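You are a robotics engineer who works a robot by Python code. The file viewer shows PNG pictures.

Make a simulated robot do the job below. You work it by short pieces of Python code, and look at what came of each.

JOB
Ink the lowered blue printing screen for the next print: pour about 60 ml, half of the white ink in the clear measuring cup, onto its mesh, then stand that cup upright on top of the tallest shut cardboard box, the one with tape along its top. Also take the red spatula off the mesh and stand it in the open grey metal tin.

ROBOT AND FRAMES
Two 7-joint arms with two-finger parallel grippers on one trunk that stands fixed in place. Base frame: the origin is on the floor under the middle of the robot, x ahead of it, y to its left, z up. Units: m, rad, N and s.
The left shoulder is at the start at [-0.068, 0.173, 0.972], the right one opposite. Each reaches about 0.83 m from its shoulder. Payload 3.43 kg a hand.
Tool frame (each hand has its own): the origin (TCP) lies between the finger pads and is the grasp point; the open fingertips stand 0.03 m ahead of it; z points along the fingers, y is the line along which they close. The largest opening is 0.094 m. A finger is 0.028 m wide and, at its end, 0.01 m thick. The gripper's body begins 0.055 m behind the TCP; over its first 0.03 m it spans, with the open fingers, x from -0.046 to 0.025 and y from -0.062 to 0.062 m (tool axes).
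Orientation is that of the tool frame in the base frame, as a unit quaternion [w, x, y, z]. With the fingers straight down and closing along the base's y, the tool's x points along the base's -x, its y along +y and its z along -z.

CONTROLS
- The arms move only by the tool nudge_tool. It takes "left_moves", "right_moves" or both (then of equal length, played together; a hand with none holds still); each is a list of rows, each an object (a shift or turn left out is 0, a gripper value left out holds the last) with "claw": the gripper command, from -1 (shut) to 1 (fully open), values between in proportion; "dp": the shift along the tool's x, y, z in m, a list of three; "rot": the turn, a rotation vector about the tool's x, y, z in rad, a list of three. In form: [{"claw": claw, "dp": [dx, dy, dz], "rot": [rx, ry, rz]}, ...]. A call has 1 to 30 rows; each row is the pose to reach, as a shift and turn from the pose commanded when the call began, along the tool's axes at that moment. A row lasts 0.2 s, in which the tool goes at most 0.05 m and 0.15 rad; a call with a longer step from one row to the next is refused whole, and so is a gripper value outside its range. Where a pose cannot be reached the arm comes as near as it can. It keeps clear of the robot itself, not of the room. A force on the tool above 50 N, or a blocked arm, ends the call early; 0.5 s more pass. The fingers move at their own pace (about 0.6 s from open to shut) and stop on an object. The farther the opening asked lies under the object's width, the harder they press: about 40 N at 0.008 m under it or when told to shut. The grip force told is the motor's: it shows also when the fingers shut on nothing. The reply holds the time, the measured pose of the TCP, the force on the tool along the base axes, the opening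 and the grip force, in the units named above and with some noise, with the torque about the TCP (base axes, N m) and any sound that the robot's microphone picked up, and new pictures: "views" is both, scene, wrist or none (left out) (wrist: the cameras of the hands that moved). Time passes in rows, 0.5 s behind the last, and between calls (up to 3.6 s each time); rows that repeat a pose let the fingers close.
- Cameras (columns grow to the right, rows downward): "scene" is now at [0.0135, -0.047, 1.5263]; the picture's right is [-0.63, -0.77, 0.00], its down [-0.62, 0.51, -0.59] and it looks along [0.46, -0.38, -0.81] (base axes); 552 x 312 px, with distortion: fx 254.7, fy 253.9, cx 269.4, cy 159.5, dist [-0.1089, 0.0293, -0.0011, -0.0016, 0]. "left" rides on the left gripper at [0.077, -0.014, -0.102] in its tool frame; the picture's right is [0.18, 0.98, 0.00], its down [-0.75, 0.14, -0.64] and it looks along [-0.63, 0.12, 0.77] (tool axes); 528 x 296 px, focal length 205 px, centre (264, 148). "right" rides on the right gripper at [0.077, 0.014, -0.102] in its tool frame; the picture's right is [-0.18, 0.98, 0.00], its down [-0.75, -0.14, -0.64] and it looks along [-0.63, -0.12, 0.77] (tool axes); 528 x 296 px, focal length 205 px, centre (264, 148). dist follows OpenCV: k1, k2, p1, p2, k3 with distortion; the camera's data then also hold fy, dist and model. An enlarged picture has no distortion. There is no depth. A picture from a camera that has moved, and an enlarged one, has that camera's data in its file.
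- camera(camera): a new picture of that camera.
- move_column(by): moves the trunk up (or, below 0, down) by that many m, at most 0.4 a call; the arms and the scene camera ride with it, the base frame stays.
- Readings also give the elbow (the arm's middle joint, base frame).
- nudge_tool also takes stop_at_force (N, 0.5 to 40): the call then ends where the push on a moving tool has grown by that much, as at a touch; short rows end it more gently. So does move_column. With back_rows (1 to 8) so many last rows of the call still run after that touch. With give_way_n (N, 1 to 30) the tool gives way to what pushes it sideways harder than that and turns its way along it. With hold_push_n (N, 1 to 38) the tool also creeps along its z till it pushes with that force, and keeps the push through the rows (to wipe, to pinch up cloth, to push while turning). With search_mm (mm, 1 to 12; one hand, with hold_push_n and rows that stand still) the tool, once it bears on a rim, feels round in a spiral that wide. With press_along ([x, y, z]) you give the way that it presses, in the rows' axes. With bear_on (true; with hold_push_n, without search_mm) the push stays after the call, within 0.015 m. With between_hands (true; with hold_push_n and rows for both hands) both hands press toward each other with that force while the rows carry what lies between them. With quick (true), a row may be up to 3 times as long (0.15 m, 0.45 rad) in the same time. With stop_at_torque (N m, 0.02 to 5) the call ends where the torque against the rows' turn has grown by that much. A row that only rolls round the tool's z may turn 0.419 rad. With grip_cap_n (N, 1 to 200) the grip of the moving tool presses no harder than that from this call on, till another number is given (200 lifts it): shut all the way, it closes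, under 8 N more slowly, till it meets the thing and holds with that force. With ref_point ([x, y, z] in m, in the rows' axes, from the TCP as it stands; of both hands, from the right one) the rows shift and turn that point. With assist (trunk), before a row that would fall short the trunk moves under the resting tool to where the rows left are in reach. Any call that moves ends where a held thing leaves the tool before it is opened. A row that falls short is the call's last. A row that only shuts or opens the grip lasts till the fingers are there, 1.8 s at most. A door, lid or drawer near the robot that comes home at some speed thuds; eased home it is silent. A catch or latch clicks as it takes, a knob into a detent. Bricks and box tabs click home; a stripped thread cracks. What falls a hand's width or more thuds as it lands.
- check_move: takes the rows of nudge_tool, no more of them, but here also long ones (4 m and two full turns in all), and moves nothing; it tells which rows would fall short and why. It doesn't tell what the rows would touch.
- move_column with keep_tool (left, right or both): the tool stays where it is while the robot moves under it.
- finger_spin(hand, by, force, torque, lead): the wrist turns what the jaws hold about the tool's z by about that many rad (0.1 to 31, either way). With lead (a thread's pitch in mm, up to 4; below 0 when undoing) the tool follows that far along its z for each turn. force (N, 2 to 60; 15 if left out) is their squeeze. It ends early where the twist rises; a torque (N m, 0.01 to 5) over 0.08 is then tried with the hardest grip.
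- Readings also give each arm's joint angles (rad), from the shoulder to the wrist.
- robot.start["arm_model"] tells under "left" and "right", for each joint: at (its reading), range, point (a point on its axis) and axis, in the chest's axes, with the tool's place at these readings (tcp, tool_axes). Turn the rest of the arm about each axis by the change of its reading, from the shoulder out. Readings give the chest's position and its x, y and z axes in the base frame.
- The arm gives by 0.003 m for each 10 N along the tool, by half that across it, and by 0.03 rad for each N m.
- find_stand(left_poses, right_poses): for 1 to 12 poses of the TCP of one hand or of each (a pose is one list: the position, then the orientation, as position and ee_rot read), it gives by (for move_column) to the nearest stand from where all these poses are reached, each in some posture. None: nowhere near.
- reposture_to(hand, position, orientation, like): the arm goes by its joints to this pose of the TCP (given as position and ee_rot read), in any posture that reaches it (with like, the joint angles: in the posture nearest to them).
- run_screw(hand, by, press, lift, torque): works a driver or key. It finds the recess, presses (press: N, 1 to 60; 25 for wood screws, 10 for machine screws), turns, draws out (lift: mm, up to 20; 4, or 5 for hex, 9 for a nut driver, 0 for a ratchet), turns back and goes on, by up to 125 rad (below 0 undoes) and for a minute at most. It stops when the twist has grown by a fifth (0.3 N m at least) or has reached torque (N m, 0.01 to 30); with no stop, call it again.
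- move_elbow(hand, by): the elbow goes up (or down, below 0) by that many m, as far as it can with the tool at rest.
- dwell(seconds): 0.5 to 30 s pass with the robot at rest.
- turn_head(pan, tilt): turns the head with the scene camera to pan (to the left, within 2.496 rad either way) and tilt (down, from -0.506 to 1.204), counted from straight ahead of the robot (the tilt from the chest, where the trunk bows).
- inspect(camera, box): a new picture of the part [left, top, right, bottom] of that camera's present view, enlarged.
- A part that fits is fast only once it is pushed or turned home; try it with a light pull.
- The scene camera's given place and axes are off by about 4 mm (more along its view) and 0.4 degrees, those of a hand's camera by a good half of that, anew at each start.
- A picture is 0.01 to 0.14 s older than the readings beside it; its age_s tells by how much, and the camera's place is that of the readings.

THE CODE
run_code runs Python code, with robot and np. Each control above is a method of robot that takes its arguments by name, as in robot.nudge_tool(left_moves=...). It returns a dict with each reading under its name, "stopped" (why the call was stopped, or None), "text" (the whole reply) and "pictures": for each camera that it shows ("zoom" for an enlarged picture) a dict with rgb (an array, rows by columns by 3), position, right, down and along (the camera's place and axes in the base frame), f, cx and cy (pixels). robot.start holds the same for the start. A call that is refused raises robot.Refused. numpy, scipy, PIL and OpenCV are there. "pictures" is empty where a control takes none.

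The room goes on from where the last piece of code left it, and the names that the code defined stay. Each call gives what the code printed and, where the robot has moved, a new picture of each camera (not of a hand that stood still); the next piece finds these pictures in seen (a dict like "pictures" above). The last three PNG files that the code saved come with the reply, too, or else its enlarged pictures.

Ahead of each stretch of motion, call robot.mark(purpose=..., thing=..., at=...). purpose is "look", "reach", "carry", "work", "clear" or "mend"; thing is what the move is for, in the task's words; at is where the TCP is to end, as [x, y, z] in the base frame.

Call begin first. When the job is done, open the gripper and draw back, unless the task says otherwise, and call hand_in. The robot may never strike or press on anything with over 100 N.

Request:
begin()

```text
The code runs in /workdir/runs/start0.
clock: 0.0
left_position: [0.2941, -0.0408, 1.179]
left_ee_rot: [0.0, 0.0, 1.0, 0.0]
left_force: [0.1, 0.5, -0.9]
left_moment: [-0.01, 0.03, 0.02]
left_width: 0.094
left_gripper_force: 0.0
left_joint angles: [-0.981, 0.475, -0.166, 0.899, -0.298, 1.906, 0.719]
left_elbow: [0.083, 0.1291, 1.255]
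right_position: [0.0186, -0.4321, 1.2117]
right_ee_rot: [0.0, 0.0, 1.0, -0.001]
right_force: [-0.4, -0.4, 0.2]
right_moment: [0.01, 0.0, -0.02]
right_width: 0.094
right_gripper_force: 0.1
right_joint angles: [1.098, -0.503, -0.091, 1.393, -0.021, 1.864, -1.223]
right_elbow: [-0.073, -0.1742, 1.2948]
trunk travel left (down, up): [-0.251, 0.085]
chest position: [-0.0967, -0.0002, 0.976]
chest axes: [[0.9866, 0.0002, -0.1629], [-0.0002, 1.0, 0.0], [0.1629, 0.0, 0.9866]]
head pan, tilt: [-0.688, 0.939]
at 0 s; pictures: scene, right, left
```

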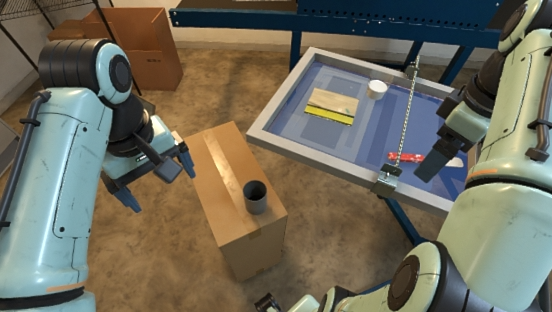

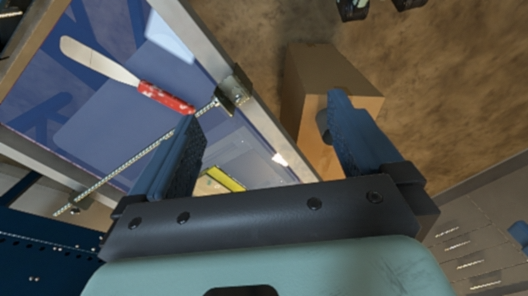

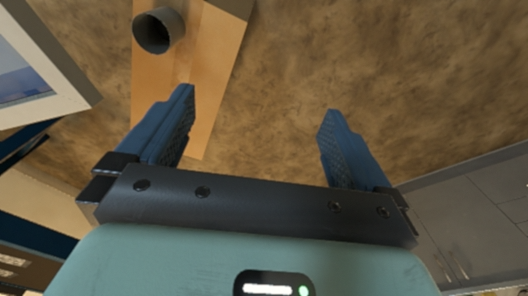

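```python
import numpy as np, cv2
from PIL import Image
print(robot.start.keys())
print(robot.start['arm_model'])
for k,v in robot.start['pictures'].items():
    print(k,{a:b for a,b in v.items() if a!='rgb'})
def save(p,n,s=1):
    im=Image.fromarray(p['rgb'] if isinstance(p,dict) else p)
    if s!=1: im=im.resize((int(im.width*s),int(im.height*s)),Image.LANCZOS)
    im.save(n)
S0=robot.start['pictures']
save(S0['scene'],'a.png',2.5)
z1=robot.inspect(camera='scene',box=[300,40,480,220])['pictures']['zoom']
z2=robot.inspect(camera='scene',box=[160,100,320,290])['pictures']['zoom']
save(z1,'b.png');save(z2,'c.png')
print({a:b for a,b in z1.items() if a!='rgb'}, z1['rgb'].shape)
```

```text
dict_keys(['stopped', 'text', 'clock', 'left_position', 'left_ee_rot', 'left_force', 'left_moment', 'left_width', 'left_gripper_force', 'left_joint angles', 'left_elbow', 'right_position', 'right_ee_rot', 'right_force', 'right_moment', 'right_width', 'right_gripper_force', 'right_joint angles', 'right_elbow', 'trunk travel left (down, up)', 'chest position', 'chest axes', 'head pan, tilt', 'pictures', 'arm_model'])
{'left': {'at': [-0.98105, 0.47543, -0.16511, 0.89902, -0.29793, 1.90555, 0.71995], 'range': [[-2.25147, 2.25147], [-1.46608, 2.05949], [-2.56563, 2.56563], [0.03491, 2.56563], [-2.86234, 2.86234], [-2.00713, 2.00713], [-3.00197, 3.00197]], 'point': [[0.03, 0.1192, -0.1485], [0.03, 0.1734, 0.0], [0.0546, 0.1684, 0.0934], [0.1342, 0.1298, 0.304], [0.1891, 0.0857, 0.3773], [0.3201, -0.0403, 0.4664], [0.3315, -0.0403, 0.3973]], 'axis': [[0.0, 0.3429, 0.9394], [0.8311, 0.5224, -0.1907], [-0.2545, 0.0525, -0.9657], [0.7386, 0.6552, -0.1591], [-0.6471, 0.6225, -0.4402], [0.6504, 0.7519, 0.1074], [-0.1631, 0.0002, 0.9866]], 'slides': [False, False, False, False, False, False, False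], 'tcp': [0.3535, -0.0403, 0.2641], 'tool_axes': [[-0.9866, -0.0001, -0.1631], [-0.0001, 1.0, -0.0003], [0.1631, -0.0002, -0.9866]]}, 'right': {'at': [1.09781, -0.50231, -0.09006, 1.39365, -0.02042, 1.86419, -1.22382], 'range': [[-2.25147, 2.25147], [-1.46608, 2.05949], [-2.56563, 2.56563], [0.03491, 2.56563], [-2.86234, 2.86234], [-2.00713, 2.00713], [-3.00197, 3.00197]], 'point': [[0.03, -0.1192, -0.1485], [0.03, -0.1734, 0.0], [0.0088, -0.1636, 0.0939], [-0.0295, -0.1736, 0.3189], [-0.013, -0.25, 0.3839], [0.0424, -0.4322, 0.4524], [0.0538, -0.4322, 0.3833]], 'axis': [[0.0, 0.3429, -0.9394], [0.8902, 0.428, 0.1562], [-0.2194, 0.1021, 0.9703], [0.9225, 0.3454, 0.1722], [0.274, -0.9003, 0.3383], [0.9279, 0.3399, 0.1532], [0.1629, 0.0001, -0.9867]], 'slides': [False, False, False, False, False, False, False], 'tcp': [0.0758, -0.4321, 0.2501], 'tool_axes': [[-0.9867, 0.0001, -0.1629], [0.0, 1.0, 0.0001], [0.1629, 0.0001, -0.9867]]}}
scene {'position': array([ 0.0135, -0.047 ,  1.5263]), 'right': array([-0.6349, -0.7726,  0.    ]), 'down': array([-0.6232,  0.5121, -0.5912]), 'along': array([ 0.4567, -0.3753, -0.8066]), 'f': 254.7, 'cx': 269.4, 'cy': 159.5, 'fy': 253.9, 'dist': array([-0.1089,  0.0293, -0.0011, -0.0016,  0.    ]), 'model': 'radial', 'age_s': 0.024}
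right {'position': array([-0.0587, -0.4159,  1.3138]), 'right': array([ 1.831e-01,  9.831e-01, -6.000e-04]), 'down': array([ 0.754 , -0.14  ,  0.6418]), 'along': array([ 0.6308, -0.1179, -0.7669]), 'f': 204.6, 'cx': 264.0, 'cy': 148.0, 'age_s': 0.047}
left {'position': array([ 0.2187, -0.055 ,  1.2826]), 'right': array([-1.841e-01,  9.829e-01,  2.000e-04]), 'down': array([0.7536, 0.141 , 0.642 ]), 'along': array([ 0.6311,  0.1184, -0.7667]), 'f': 204.6, 'cx': 264.0, 'cy': 148.0, 'age_s': 0.03}
{'position': array([ 0.0135, -0.047 ,  1.5263]), 'right': array([-0.6349, -0.7726,  0.    ]), 'down': array([-0.6232,  0.5121, -0.5912]), 'along': array([ 0.4567, -0.3753, -0.8066]), 'f': 407.3, 'cx': 66.8, 'cy': 209.0, 'age_s': 0.024} (315, 552, 3)
at 0 s; pictures: a.png, b.png, c.png
```

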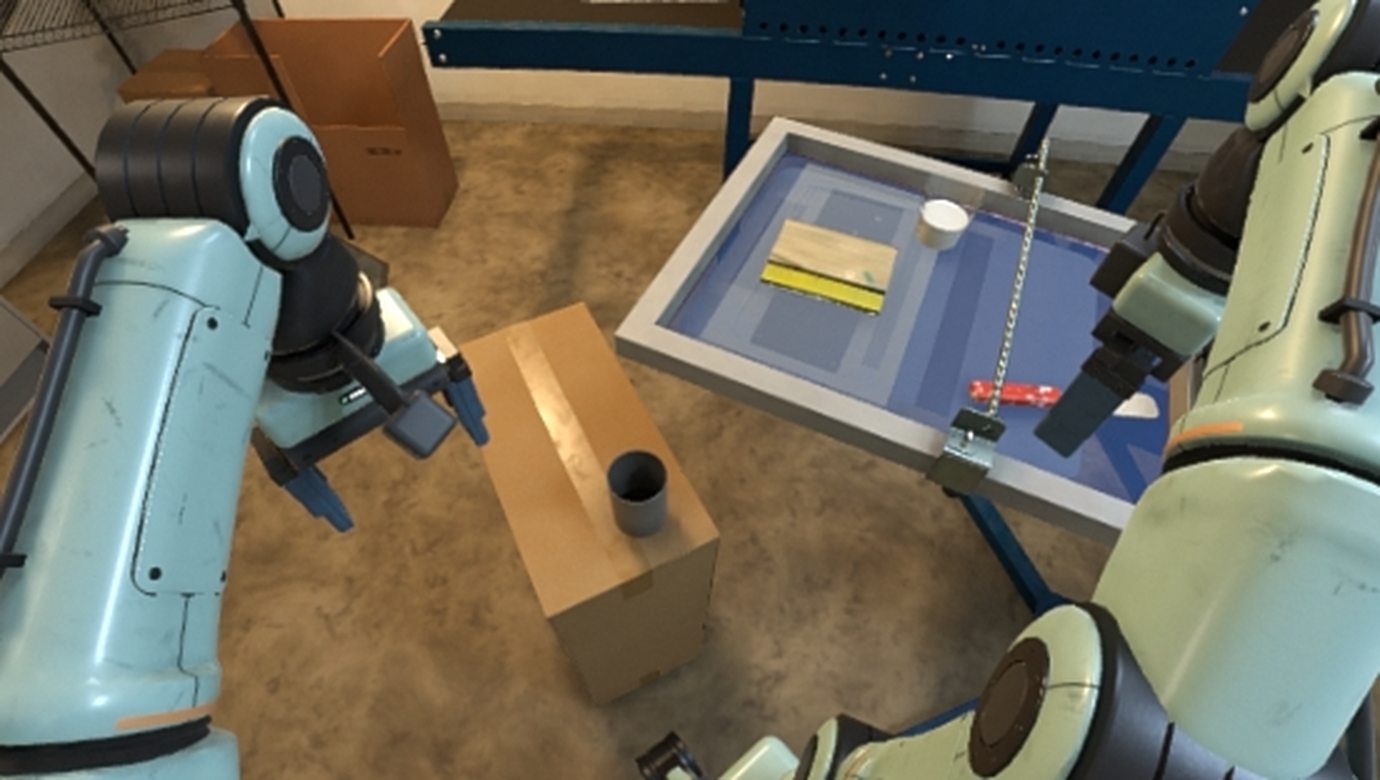

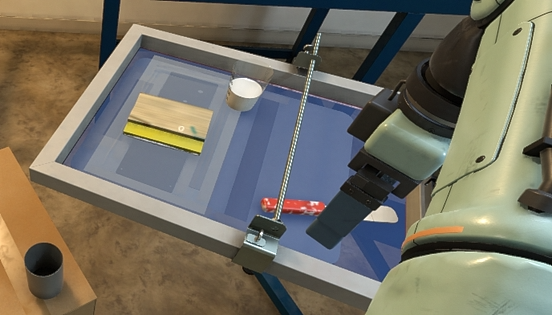

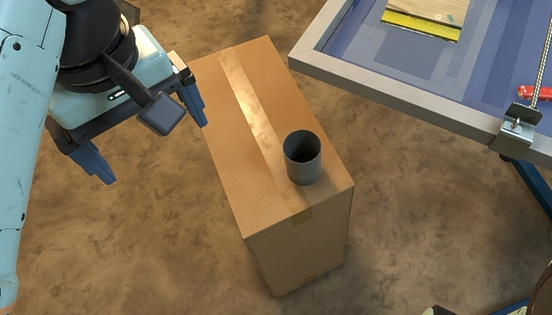

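```python
def zoom(cam,box,n=None,s=2):
    z=robot.inspect(camera=cam,box=box)['pictures']['zoom']
    if n: save(z,n,s)
    return z
zc=zoom('scene',[350,60,410,110],'a.png')
zs=zoom('scene',[370,130,480,205],'b.png')
zr=zoom('right',[40,10,270,140],'c.png')
for z in (zc,zs,zr): print({a:b for a,b in z.items() if a in('f','cx','cy')}, z['rgb'].shape)
```

```text
{'f': 1475.2, 'cx': -390.0, 'cy': 606.5} (315, 552, 3)
{'f': 986.9, 'cx': -364.0, 'cy': 122.7} (315, 552, 3)
{'f': 465.8, 'cx': 512.2, 'cy': 314.2} (296, 528, 3)
at 0 s; pictures: a.png, b.png, c.png
```

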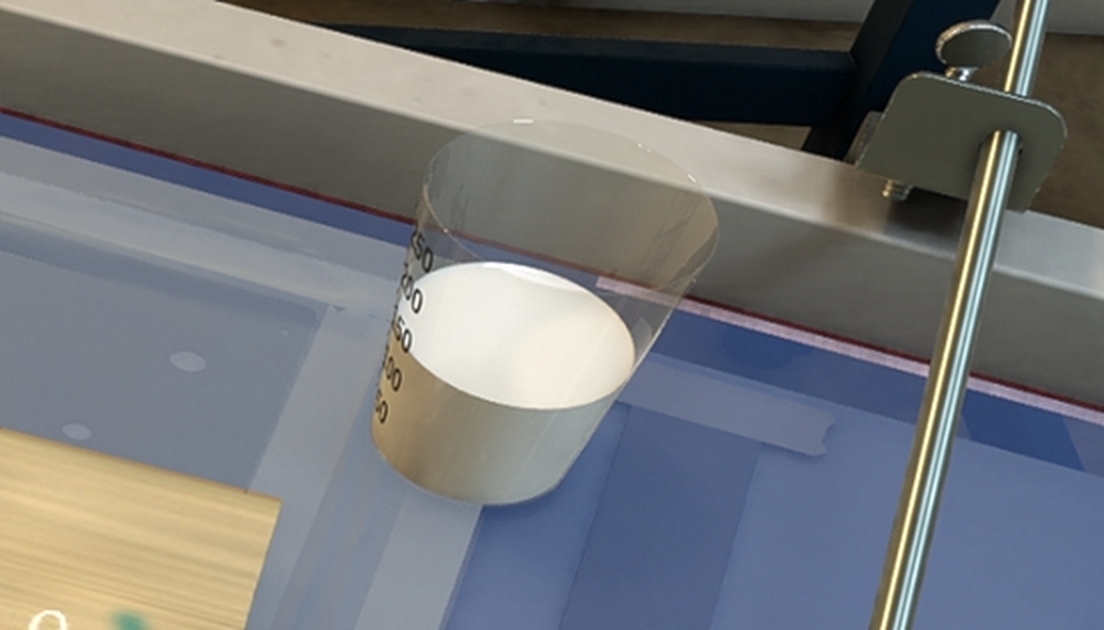

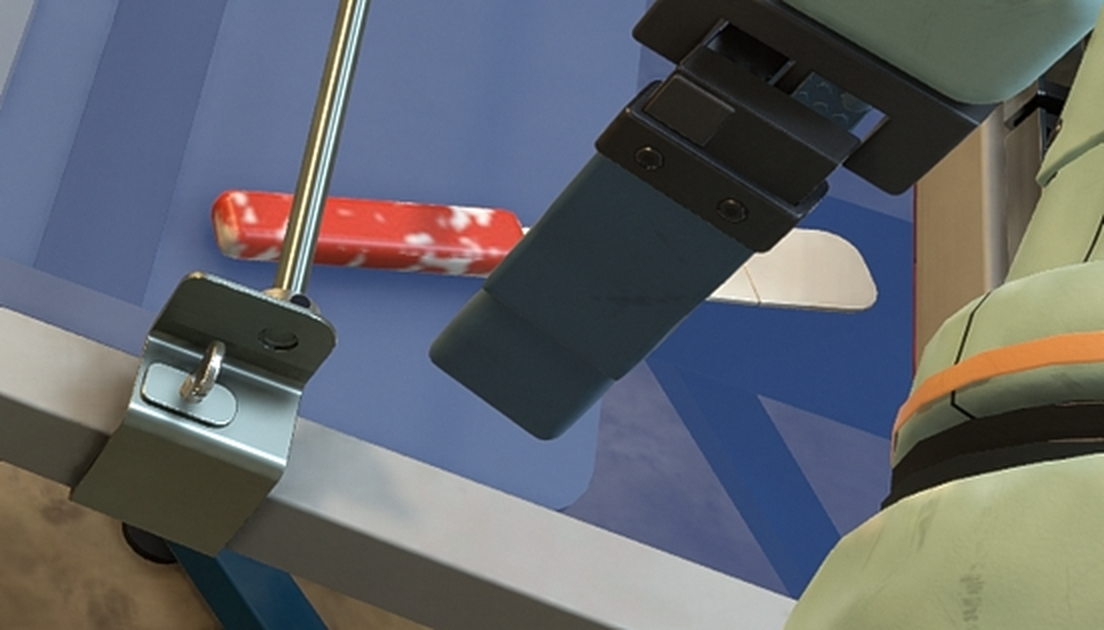

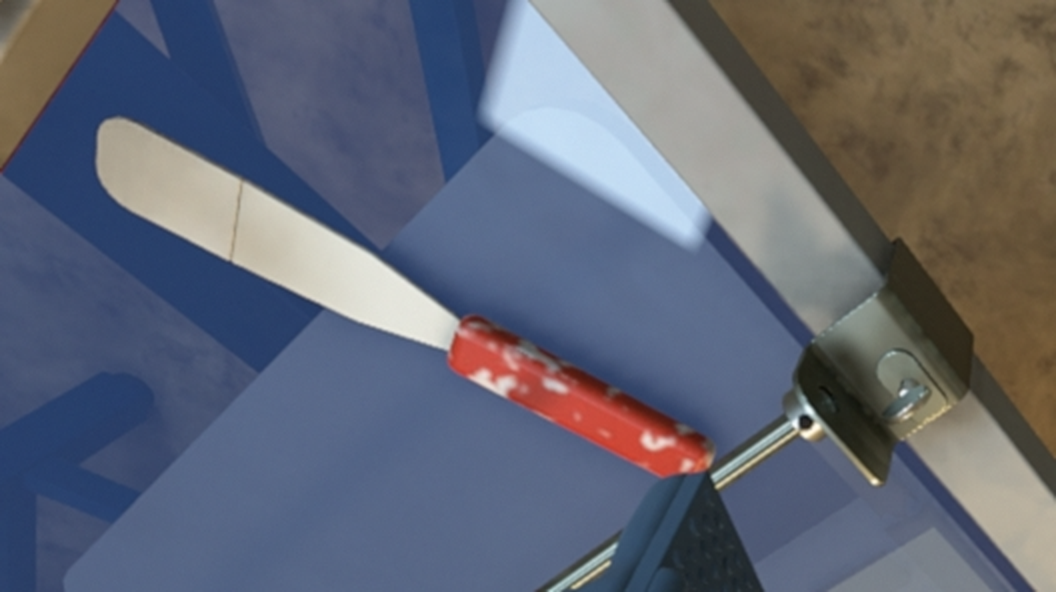

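```python
def ray(p,u,v,s=1):
    u=(u+0.5)/s-0.5; v=(v+0.5)/s-0.5
    if 'dist' in p:
        K=np.array([[p['f'],0,p['cx']],[0,p['fy'],p['cy']],[0,0,1]])
        x,y=cv2.undistortPoints(np.array([[[u,v]]],float),K,np.array(p['dist']))[0,0]
    else:
        x=(u-p['cx'])/p['f']; y=(v-p['cy'])/p['f']
    d=p['along']+x*p['right']+y*p['down']
    return np.array(p['position']),d/np.linalg.norm(d)
def tri(*rs):
    A=np.zeros((3,3));b=np.zeros(3)
    for o,d in rs:
        M=np.eye(3)-np.outer(d,d);A+=M;b+=M@o
    X=np.linalg.solve(A,b)
    e=[np.linalg.norm(np.cross(X-o,d)) for o,d in rs]
    return X.round(4),np.round(e,4)
def onz(r,z):
    o,d=r; return (o+d*(z-o[2])/d[2]).round(4)
def proj(p,X,s=1):
    X=np.atleast_2d(X)-p['position']
    x=X@p['right']/(X@p['along']); y=X@p['down']/(X@p['along'])
    if 'dist' in p:
        k1,k2,p1,p2,k3=p['dist'];r2=x*x+y*y
        f=1+k1*r2+k2*r2*r2+k3*r2**3
        x,y=x*f+2*p1*x*y+p2*(r2+2*x*x), y*f+p1*(r2+2*y*y)+2*p2*x*y
    u=x*p['f']+p['cx'];v=y*p.get('fy',p['f'])+p['cy']
    return (np.stack([u,v],1)+0.5)*s-0.5
print('collar screw',tri(ray(zs,300,301,2),ray(zr,806,423,2)))
print('hole',tri(ray(zs,279,338,2),ray(zr,826,398,2)))
print('blade crack near',tri(ray(zs,759,304,2),ray(zr,242,181,2)))
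print('blade tip',tri(ray(zs,873,303,2),ray(zr,108,119,2)))
print('clamp low corner',tri(ray(zs,218,555,2),ray(zr,897,238,2)))
print('clamp low corner2',tri(ray(zs,70,497,2),ray(zr,973,338,2)))
print('handle end',tri(ray(zs,214,218,2),ray(zr,712,462,2)))
zt=zoom('scene',[215,160,300,260],'a.png')
zl=zoom('left',[110,0,290,170],'b.png')
zr2=zoom('right',[240,20,420,190],'c.png')
```

```text
collar screw (array([ 0.0806, -0.521 ,  1.0145]), array([0.0006, 0.0006]))
hole (array([ 0.0783, -0.515 ,  1.002 ]), array([0.0006, 0.0006]))
blade crack near (array([-0.0164, -0.7341,  0.9245]), array([0.001, 0.001]))
blade tip (array([-0.0439, -0.7733,  0.9191]), array([0.0016, 0.0016]))
clamp low corner (array([ 0.0493, -0.4882,  0.9293]), array([0.0007, 0.0007]))
clamp low corner2 (array([ 0.0947, -0.4673,  0.9301]), array([0.0006, 0.0006]))
handle end (array([ 0.1312, -0.6001,  0.935 ]), array([0.0034, 0.0034]))
at 0 s; pictures: a.png, b.png, c.png
```

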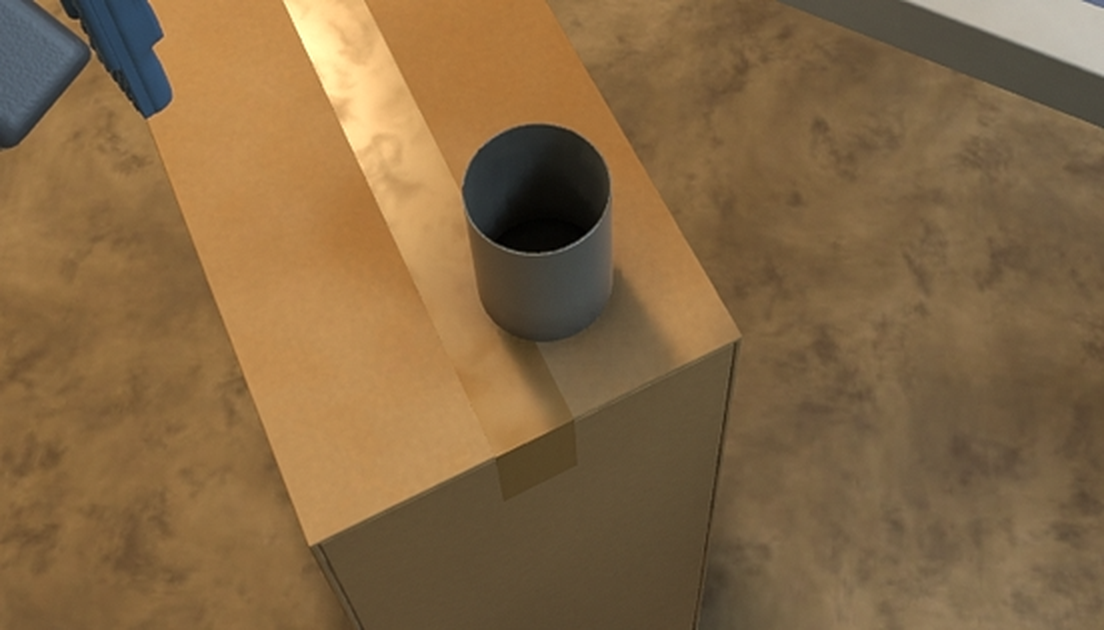

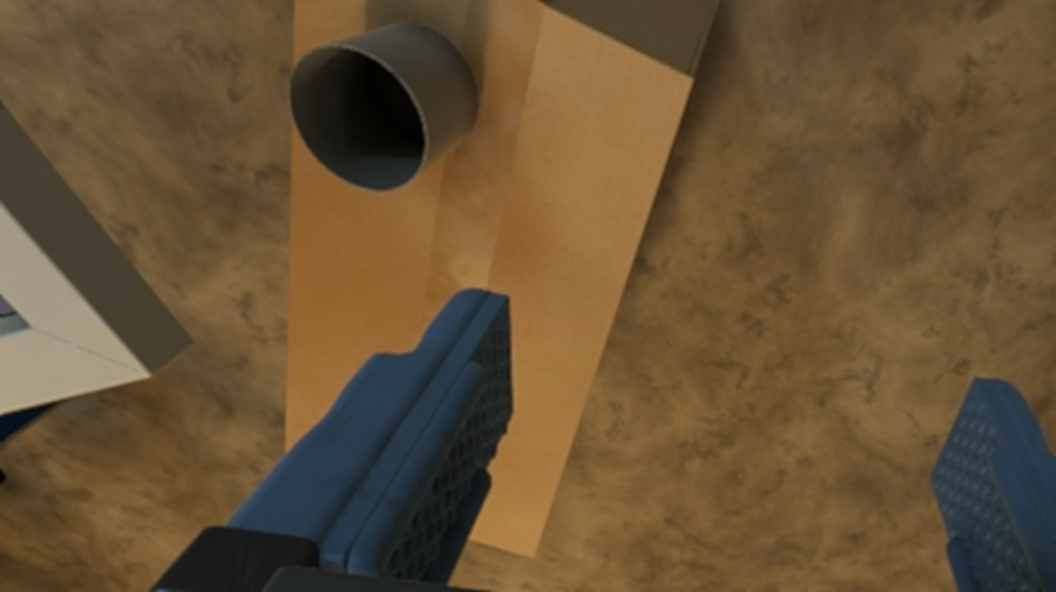

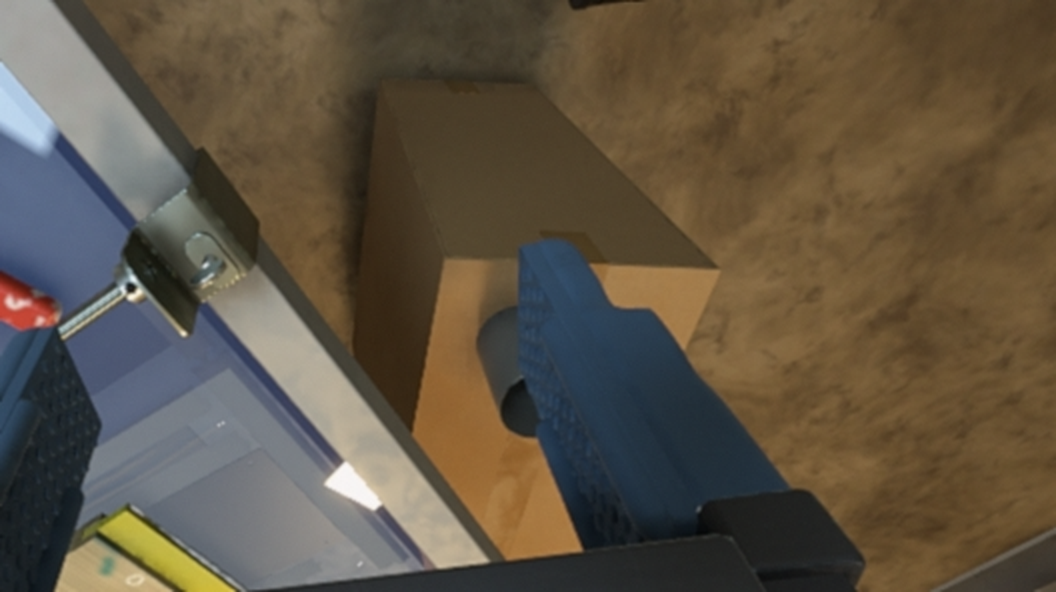

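```python
from scipy.optimize import least_squares
SC=S0['scene']
print('box near-left',tri(ray(zt,310,545,2),ray(zl,692,77,2),ray(zr2,719,269,2)))
print('box near-right',tri(ray(zt,740,337,2),ray(zr2,444,258,2)))
print('frame corner top',tri(ray(SC,616,333,2.5),ray(zl,150,376,2)))
print('frame corner bot',tri(ray(SC,617,354,2.5),ray(zl,192,343,2)))
print('frame corner inner',tri(ray(SC,657,323,2.5),ray(zl,31,328,2)))
def fitc(obs,x0,fixz=None):
    def res(x):
        z=x[2] if fixz is None else fixz
        return [np.hypot(*((o+d*(z-o[2])/d[2])[:2]-x[:2]))-x[3] for o,d in obs]
    r=least_squares(res,x0); return r.x.round(4),np.abs(r.fun).max().round(4)
obs=[ray(zt,u,v,2) for u,v in [(462,192),(611,186),(538,124),(537,254),(484,142),(588,141),(483,235),(592,231)]]+[ray(zl,u,v,2) for u,v in [(290,95),(335,46),(390,72),(427,140),(382,190),(320,160)]]
print('tin rim',fitc(obs,[0.25,-0.2,0.8,0.04]))
```

```text
box near-left (array([ 0.3137, -0.0801,  0.6889]), array([0.0028, 0.002 , 0.0009]))
box near-right (array([ 0.2604, -0.3356,  0.6802]), array([0.0019, 0.0019]))
frame corner top (array([ 0.4422, -0.3123,  0.9732]), array([0.0019, 0.0019]))
frame corner bot (array([ 0.4361, -0.3064,  0.9462]), array([0.0011, 0.0011]))
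frame corner inner (array([ 0.4272, -0.3612,  0.9698]), array([0.0016, 0.0016]))
tin rim (array([ 0.3511, -0.2638,  0.8155,  0.038 ]), np.float64(0.0019))
at 0 s; pictures: none, as the robot has not moved
```

```python
zc2=zoom('scene',[358,66,398,104],'a.png',3)
zf=zoom('scene',[240,40,480,220],'b.png',3)
zr3=zoom('right',[0,0,330,230],'c.png',3)
print(zc2['f'],zc2['cx'],zc2['cy'])
```

```text
1949.3 -584.3 748.4
at 0 s; pictures: a.png, b.png, c.png
```

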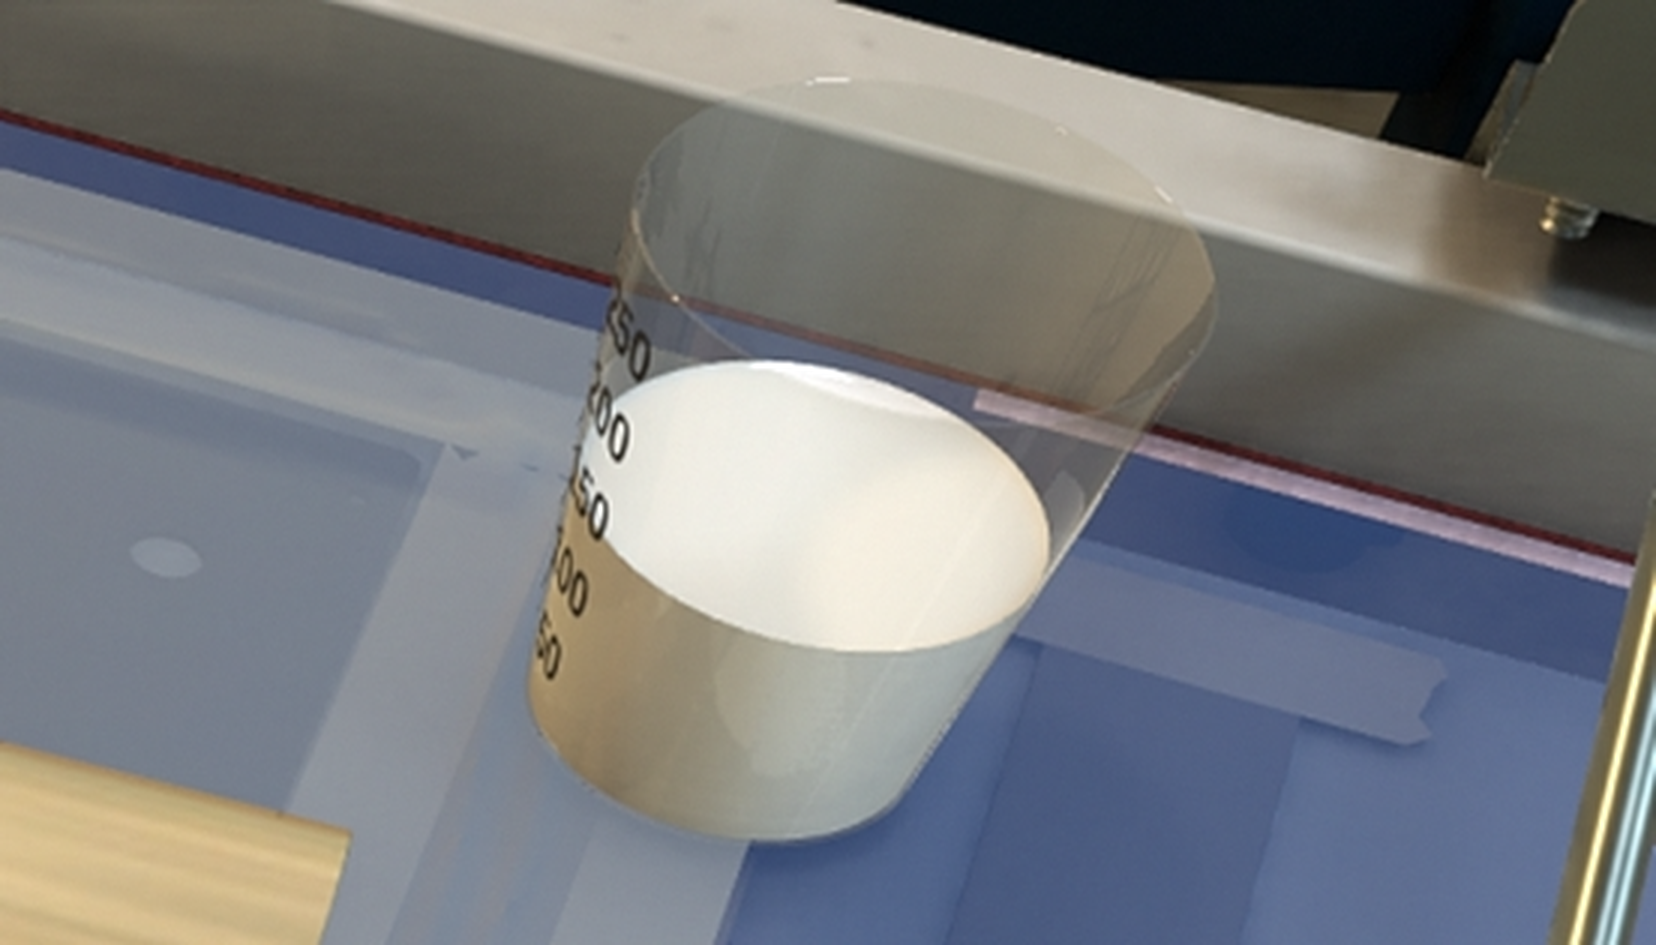

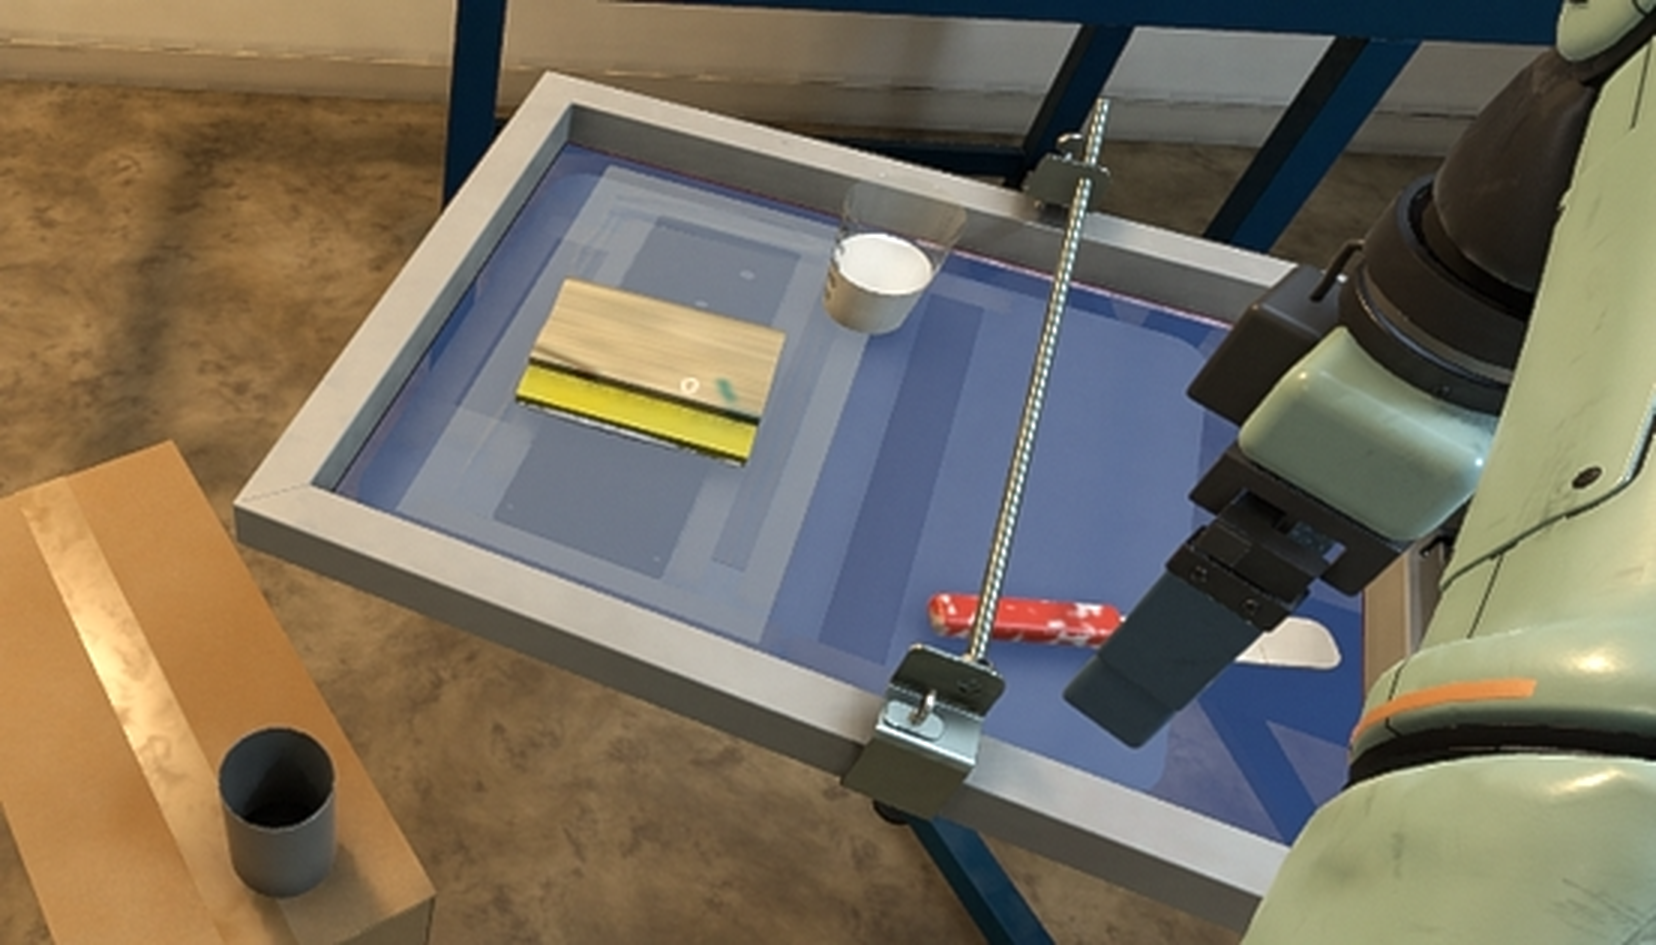

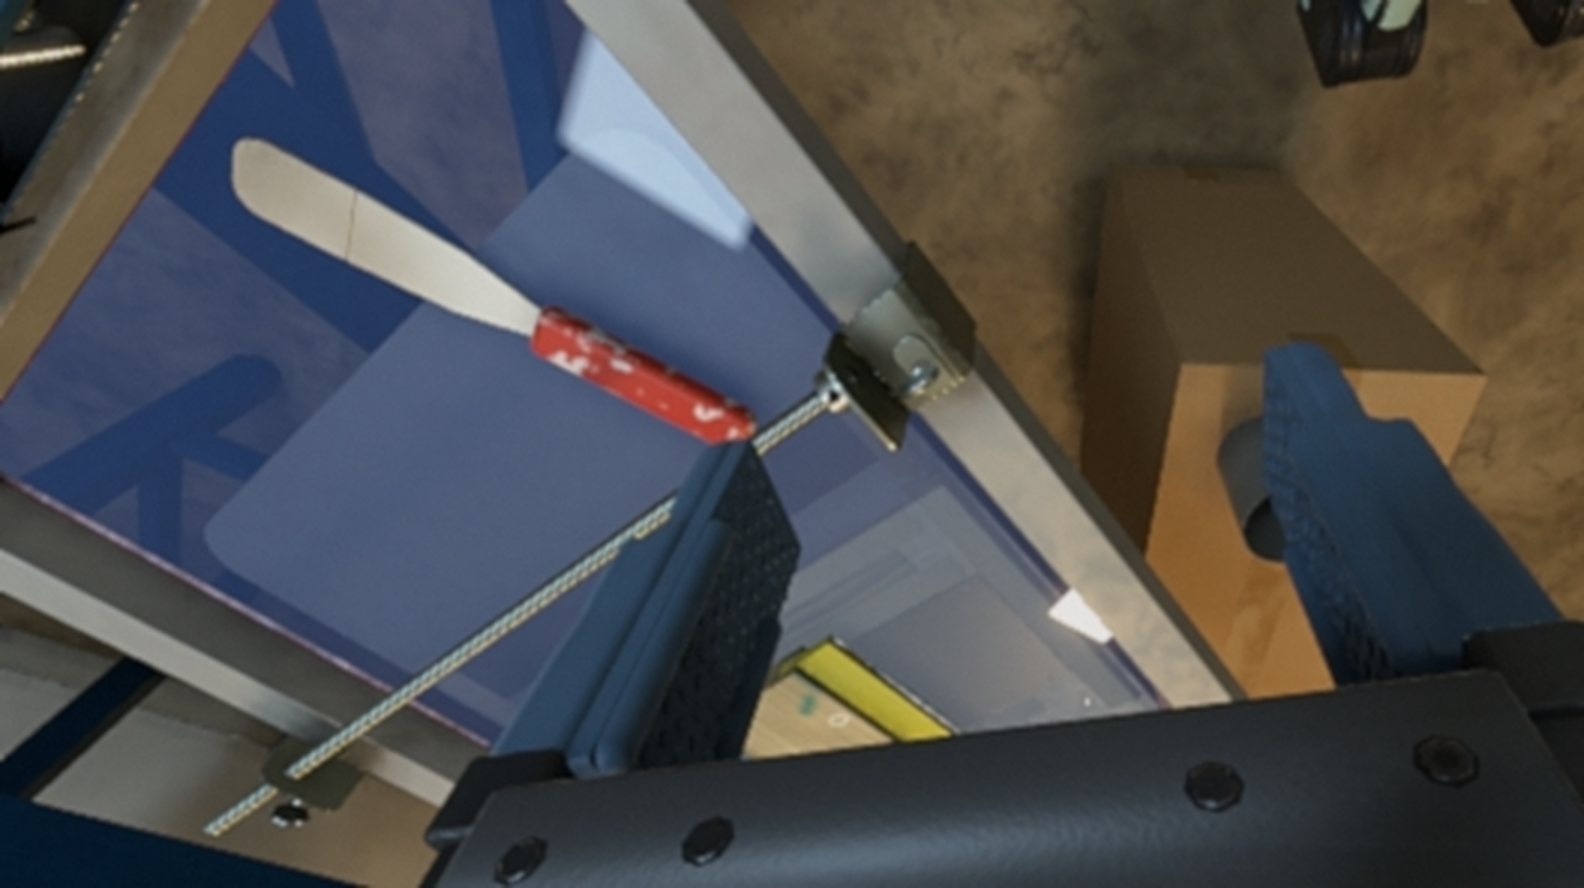

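```python
print('rod far end',tri(ray(zf,1103,100,3),ray(zr3,208,831,3)))
print('rod far plate',tri(ray(zf,1085,182,3),ray(zr3,290,775,3)))
print('rod near',tri(ray(zf,977,655,3),ray(zr3,826,398,3)))
print('squeegee corner',tri(ray(zf,746,463,3),ray(zr3,832,638,3)))
print('squeegee ring',tri(ray(zf,689,385,3),ray(zr3,838,720,3)))
print('dot',tri(ray(zf,656,558,3),ray(zr3,1087,702,3)))
for zb in (0.925,0.935):
    print('zb',zb)
    rim=[(632,210),(700,112),(828,80),(1062,130),(1163,195),(1217,295),(1195,352),(676,298),(1100,410)]
    lev=[(760,359),(660,377),(610,545),(700,612),(880,652),(990,630),(1049,545),(1000,450),(900,386)]
    bot=[(529,705),(580,780),(660,825),(760,845),(850,832),(900,797)]
    R_=[[ray(zc2,u,v,3) for u,v in L] for L in (rim,lev,bot)]
    def res(x):
        out=[]
        for L,z,r in zip(R_,(x[2],x[3],zb),x[4:7]):
            out+=[np.hypot(*(onz(q,z)[:2]-x[:2]))-r for q in L]
        return out
    def onz(r,z):
        o,d=r; return (o+d*(z-o[2])/d[2])
    r=least_squares(res,[0.33,-0.75,1.02,0.97,0.04,0.035,0.03]); print(r.x.round(4),np.abs(r.fun).max())
    for n,(u,v) in dict(farinner=(569,143),sq1=(516,402),sq2=(746,463),nearin=(340,492)).items(): print(n,onz(ray(zf,u,v,3),zb).round(3))
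for n,(u,v) in dict(sq3=(566,279),sq4=(785,330)).items(): print(n,onz(ray(zf,u,v,3),0.955).round(3))
for n,(u,v) in dict(farouter=(547,71),farin=(570,104),faro2=(1297,262),near2=(1290,850),near3=(1262,897)).items(): print(n,onz(ray(zf,u,v,3),0.97).round(3))
```

```text
rod far end (array([ 0.3358, -1.0873,  0.9943]), array([0.0015, 0.0015]))
rod far plate (array([ 0.283 , -0.9697,  0.9983]), array([0.0017, 0.0017]))
rod near (array([ 0.0851, -0.5284,  1.0066]), array([0.0021, 0.0021]))
squeegee corner (array([ 0.2813, -0.6066,  0.9414]), array([0.0009, 0.0009]))
squeegee ring (array([ 0.3484, -0.6232,  0.9531]), array([0.0004, 0.0004]))
dot (array([ 0.2286, -0.4304,  1.0515]), array([0.014, 0.014]))
zb 0.925
[-201.5266  368.7917    1.5263    1.5263  420.3099  420.3099  421.1217] 0.011639605075856707
farinner [ 0.633 -0.803  0.925]
sq1 [ 0.431 -0.544  0.925]
sq2 [ 0.29  -0.623  0.925]
nearin [ 0.444 -0.394  0.925]
zb 0.935
[-250.2744  458.0451    1.5263    1.5263  522.0081  522.0081  522.8064] 0.011446140427779028
farinner [ 0.622 -0.79   0.935]
sq1 [ 0.424 -0.536  0.935]
sq2 [ 0.285 -0.614  0.935]
nearin [ 0.436 -0.388  0.935]
sq3 [ 0.48  -0.638  0.955]
sq4 [ 0.342 -0.717  0.955]
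farouter [ 0.673 -0.808  0.97 ]
farin [ 0.625 -0.787  0.97 ]
faro2 [ 0.146 -1.045  0.97 ]
near2 [-0.076 -0.582  0.97 ]
near3 [-0.079 -0.546  0.97 ]
at 0 s; pictures: none, as the robot has not moved
```

```python
for zb in (0.92,0.93):
    def res(x):
        out=[]
        for L,z,r in zip(R_,(x[2],x[3],zb),x[4:7]):
            out+=[np.hypot(*(onz(q,z)[:2]-x[:2]))-r for q in L]
        return out
    r=least_squares(res,[0.33,-0.83,1.02,0.97,0.04,0.035,0.03],bounds=([0,-1.2,.9,.9,0,0,0],[1,0,1.1,1.1,.06,.06,.06])); print(r.x.round(4),np.abs(r.fun).max())
    x=r.x;h=x[3]-zb;print('vol',np.pi*h/3*(x[5]**2+x[5]*x[6]+x[6]**2)*1e6)
print(tri(ray(zs,518,212,2),ray(zr,450,362,2)))
for z in (0.93,0.94):
  print(z,[onz(ray(zr,u,v,2),z).round(4) for u,v in [(468,316),(450,362),(712,445),(668,476),(104,150)]])
  print(z,[onz(ray(zs,u,v,2),z).round(4) for u,v in [(518,210),(490,275),(225,191),(230,258),(876,290)]])
```

```text
[ 0.3398 -0.8239  1.0066  0.9613  0.0413  0.0353  0.03  ] 0.0005476426451788627
vol 138.8300704774087
[ 0.3344 -0.8111  1.0152  0.9707  0.0407  0.0347  0.0295] 0.0005386101278301789
vol 132.07337205436428
(array([ 0.0613, -0.686 ,  0.9408]), array([0.0017, 0.0017]))
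0.93 [array([ 0.0461, -0.6733,  0.93  ]), array([ 0.0632, -0.6923,  0.93  ]), array([ 0.1219, -0.5965,  0.93  ]), array([ 0.1336, -0.6234,  0.93  ]), array([-0.0369, -0.7722,  0.93  ])]
0.93 [array([ 0.064 , -0.7005,  0.93  ]), array([ 0.0544, -0.6645,  0.93  ]), array([ 0.14  , -0.6223,  0.93  ]), array([ 0.1201, -0.5967,  0.93  ]), array([-0.0396, -0.7682,  0.93  ])]
0.94 [array([ 0.0433, -0.6666,  0.94  ]), array([ 0.06  , -0.6851,  0.94  ]), array([ 0.1172, -0.5918,  0.94  ]), array([ 0.1286, -0.618 ,  0.94  ]), array([-0.0375, -0.7629,  0.94  ])]
0.94 [array([ 0.0632, -0.6895,  0.94  ]), array([ 0.0537, -0.6542,  0.94  ]), array([ 0.1379, -0.6127,  0.94  ]), array([ 0.1183, -0.5875,  0.94  ]), array([-0.0387, -0.7561,  0.94  ])]
at 0 s; pictures: none, as the robot has not moved
```

```python
from scipy.spatial.transform import Rotation as Rot, Slerp
AM=robot.start['arm_model']['right']
st=dict(robot.start)
def q2R(q): return Rot.from_quat([q[1],q[2],q[3],q[0]]).as_matrix()
def R2q(R):
    x,y,z,w=Rot.from_matrix(R).as_quat(); return [w,x,y,z]
def fk(q,s=None):
    s=s or st
    C=np.array(s['chest axes']).T; c=np.array(s['chest position'])
    R=np.eye(3);t=np.zeros(3);pts=[]
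    for i in range(7):
        p=np.array(AM['point'][i]);a=np.array(AM['axis'][i]);a/=np.linalg.norm(a)
        pts.append(C@(R@p+t)+c)
        Ri=Rot.from_rotvec(a*(q[i]-AM['at'][i])).as_matrix()
        t=R@(p-Ri@p)+t;R=R@Ri
    return C@(R@np.array(AM['tcp'])+t)+c, C@R@np.array(AM['tool_axes']).T, np.array(pts)
P,R,pts=fk(st['right_joint angles']);print(P,R.round(3),pts.round(3))
def Rside(yaw,p):
    yaw=np.radians(yaw);p=np.radians(p)
    h=np.array([np.cos(yaw),np.sin(yaw),0]);Z=np.array([0,0,1.])
    z=np.cos(p)*h-np.sin(p)*Z; y=np.cross(Z,h); x=np.cross(y,z)
    return np.stack([x,y,z],1)
cmdP=np.array(st['right_position']);cmdR=q2R(st['right_ee_rot'])
def row(P,R,claw=None):
    d={'dp':(cmdR.T@(np.array(P)-cmdP)).tolist(),'rot':Rot.from_matrix(cmdR.T@R).as_rotvec().tolist()}
    if claw is not None:d['claw']=claw
    return d
for p in (30,35,40,45):
    Rg=Rside(-60,p);Pg=np.array([0.337,-0.817,0.98])-0.008*Rg[:,2]
    print(p,robot.check_move(right_moves=[row(Pg+[-0.06,0.1,0.08],Rg),row(Pg,Rg)])['text'])
    print(robot.find_stand(right_poses=[list(Pg)+R2q(Rg)])['text'])
z=zoom('scene',[30,0,200,110],'a.png',2)
z=zoom('scene',[90,100,210,220],'b.png',2)
z=zoom('scene',[400,40,552,200],'c.png',2)
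```

```text
[ 0.01846719 -0.43236562  1.210762  ] [[-1.     0.002  0.   ]
 [ 0.002  1.    -0.001]
 [-0.    -0.001 -1.   ]] [[-0.091 -0.119  0.825]
 [-0.067 -0.174  0.971]
 [-0.073 -0.164  1.067]
 [-0.074 -0.174  1.295]
 [-0.047 -0.25   1.357]
 [ 0.018 -0.432  1.416]
 [ 0.018 -0.432  1.346]]
30 every row is in reach
by: 0.0
35 every row is in reach
by: None
40 every row is in reach
by: None
45 right hand would fall short: row 2 (row 2: the arm is stretched; short by 0.008 m and 0.0 rad; the last pose is in reach with the trunk moved by 0.05 m; with assist the robot looks for a place from which the rows are in reach)
by: None
at 0 s; pictures: scene, a.png, b.png, c.png
```

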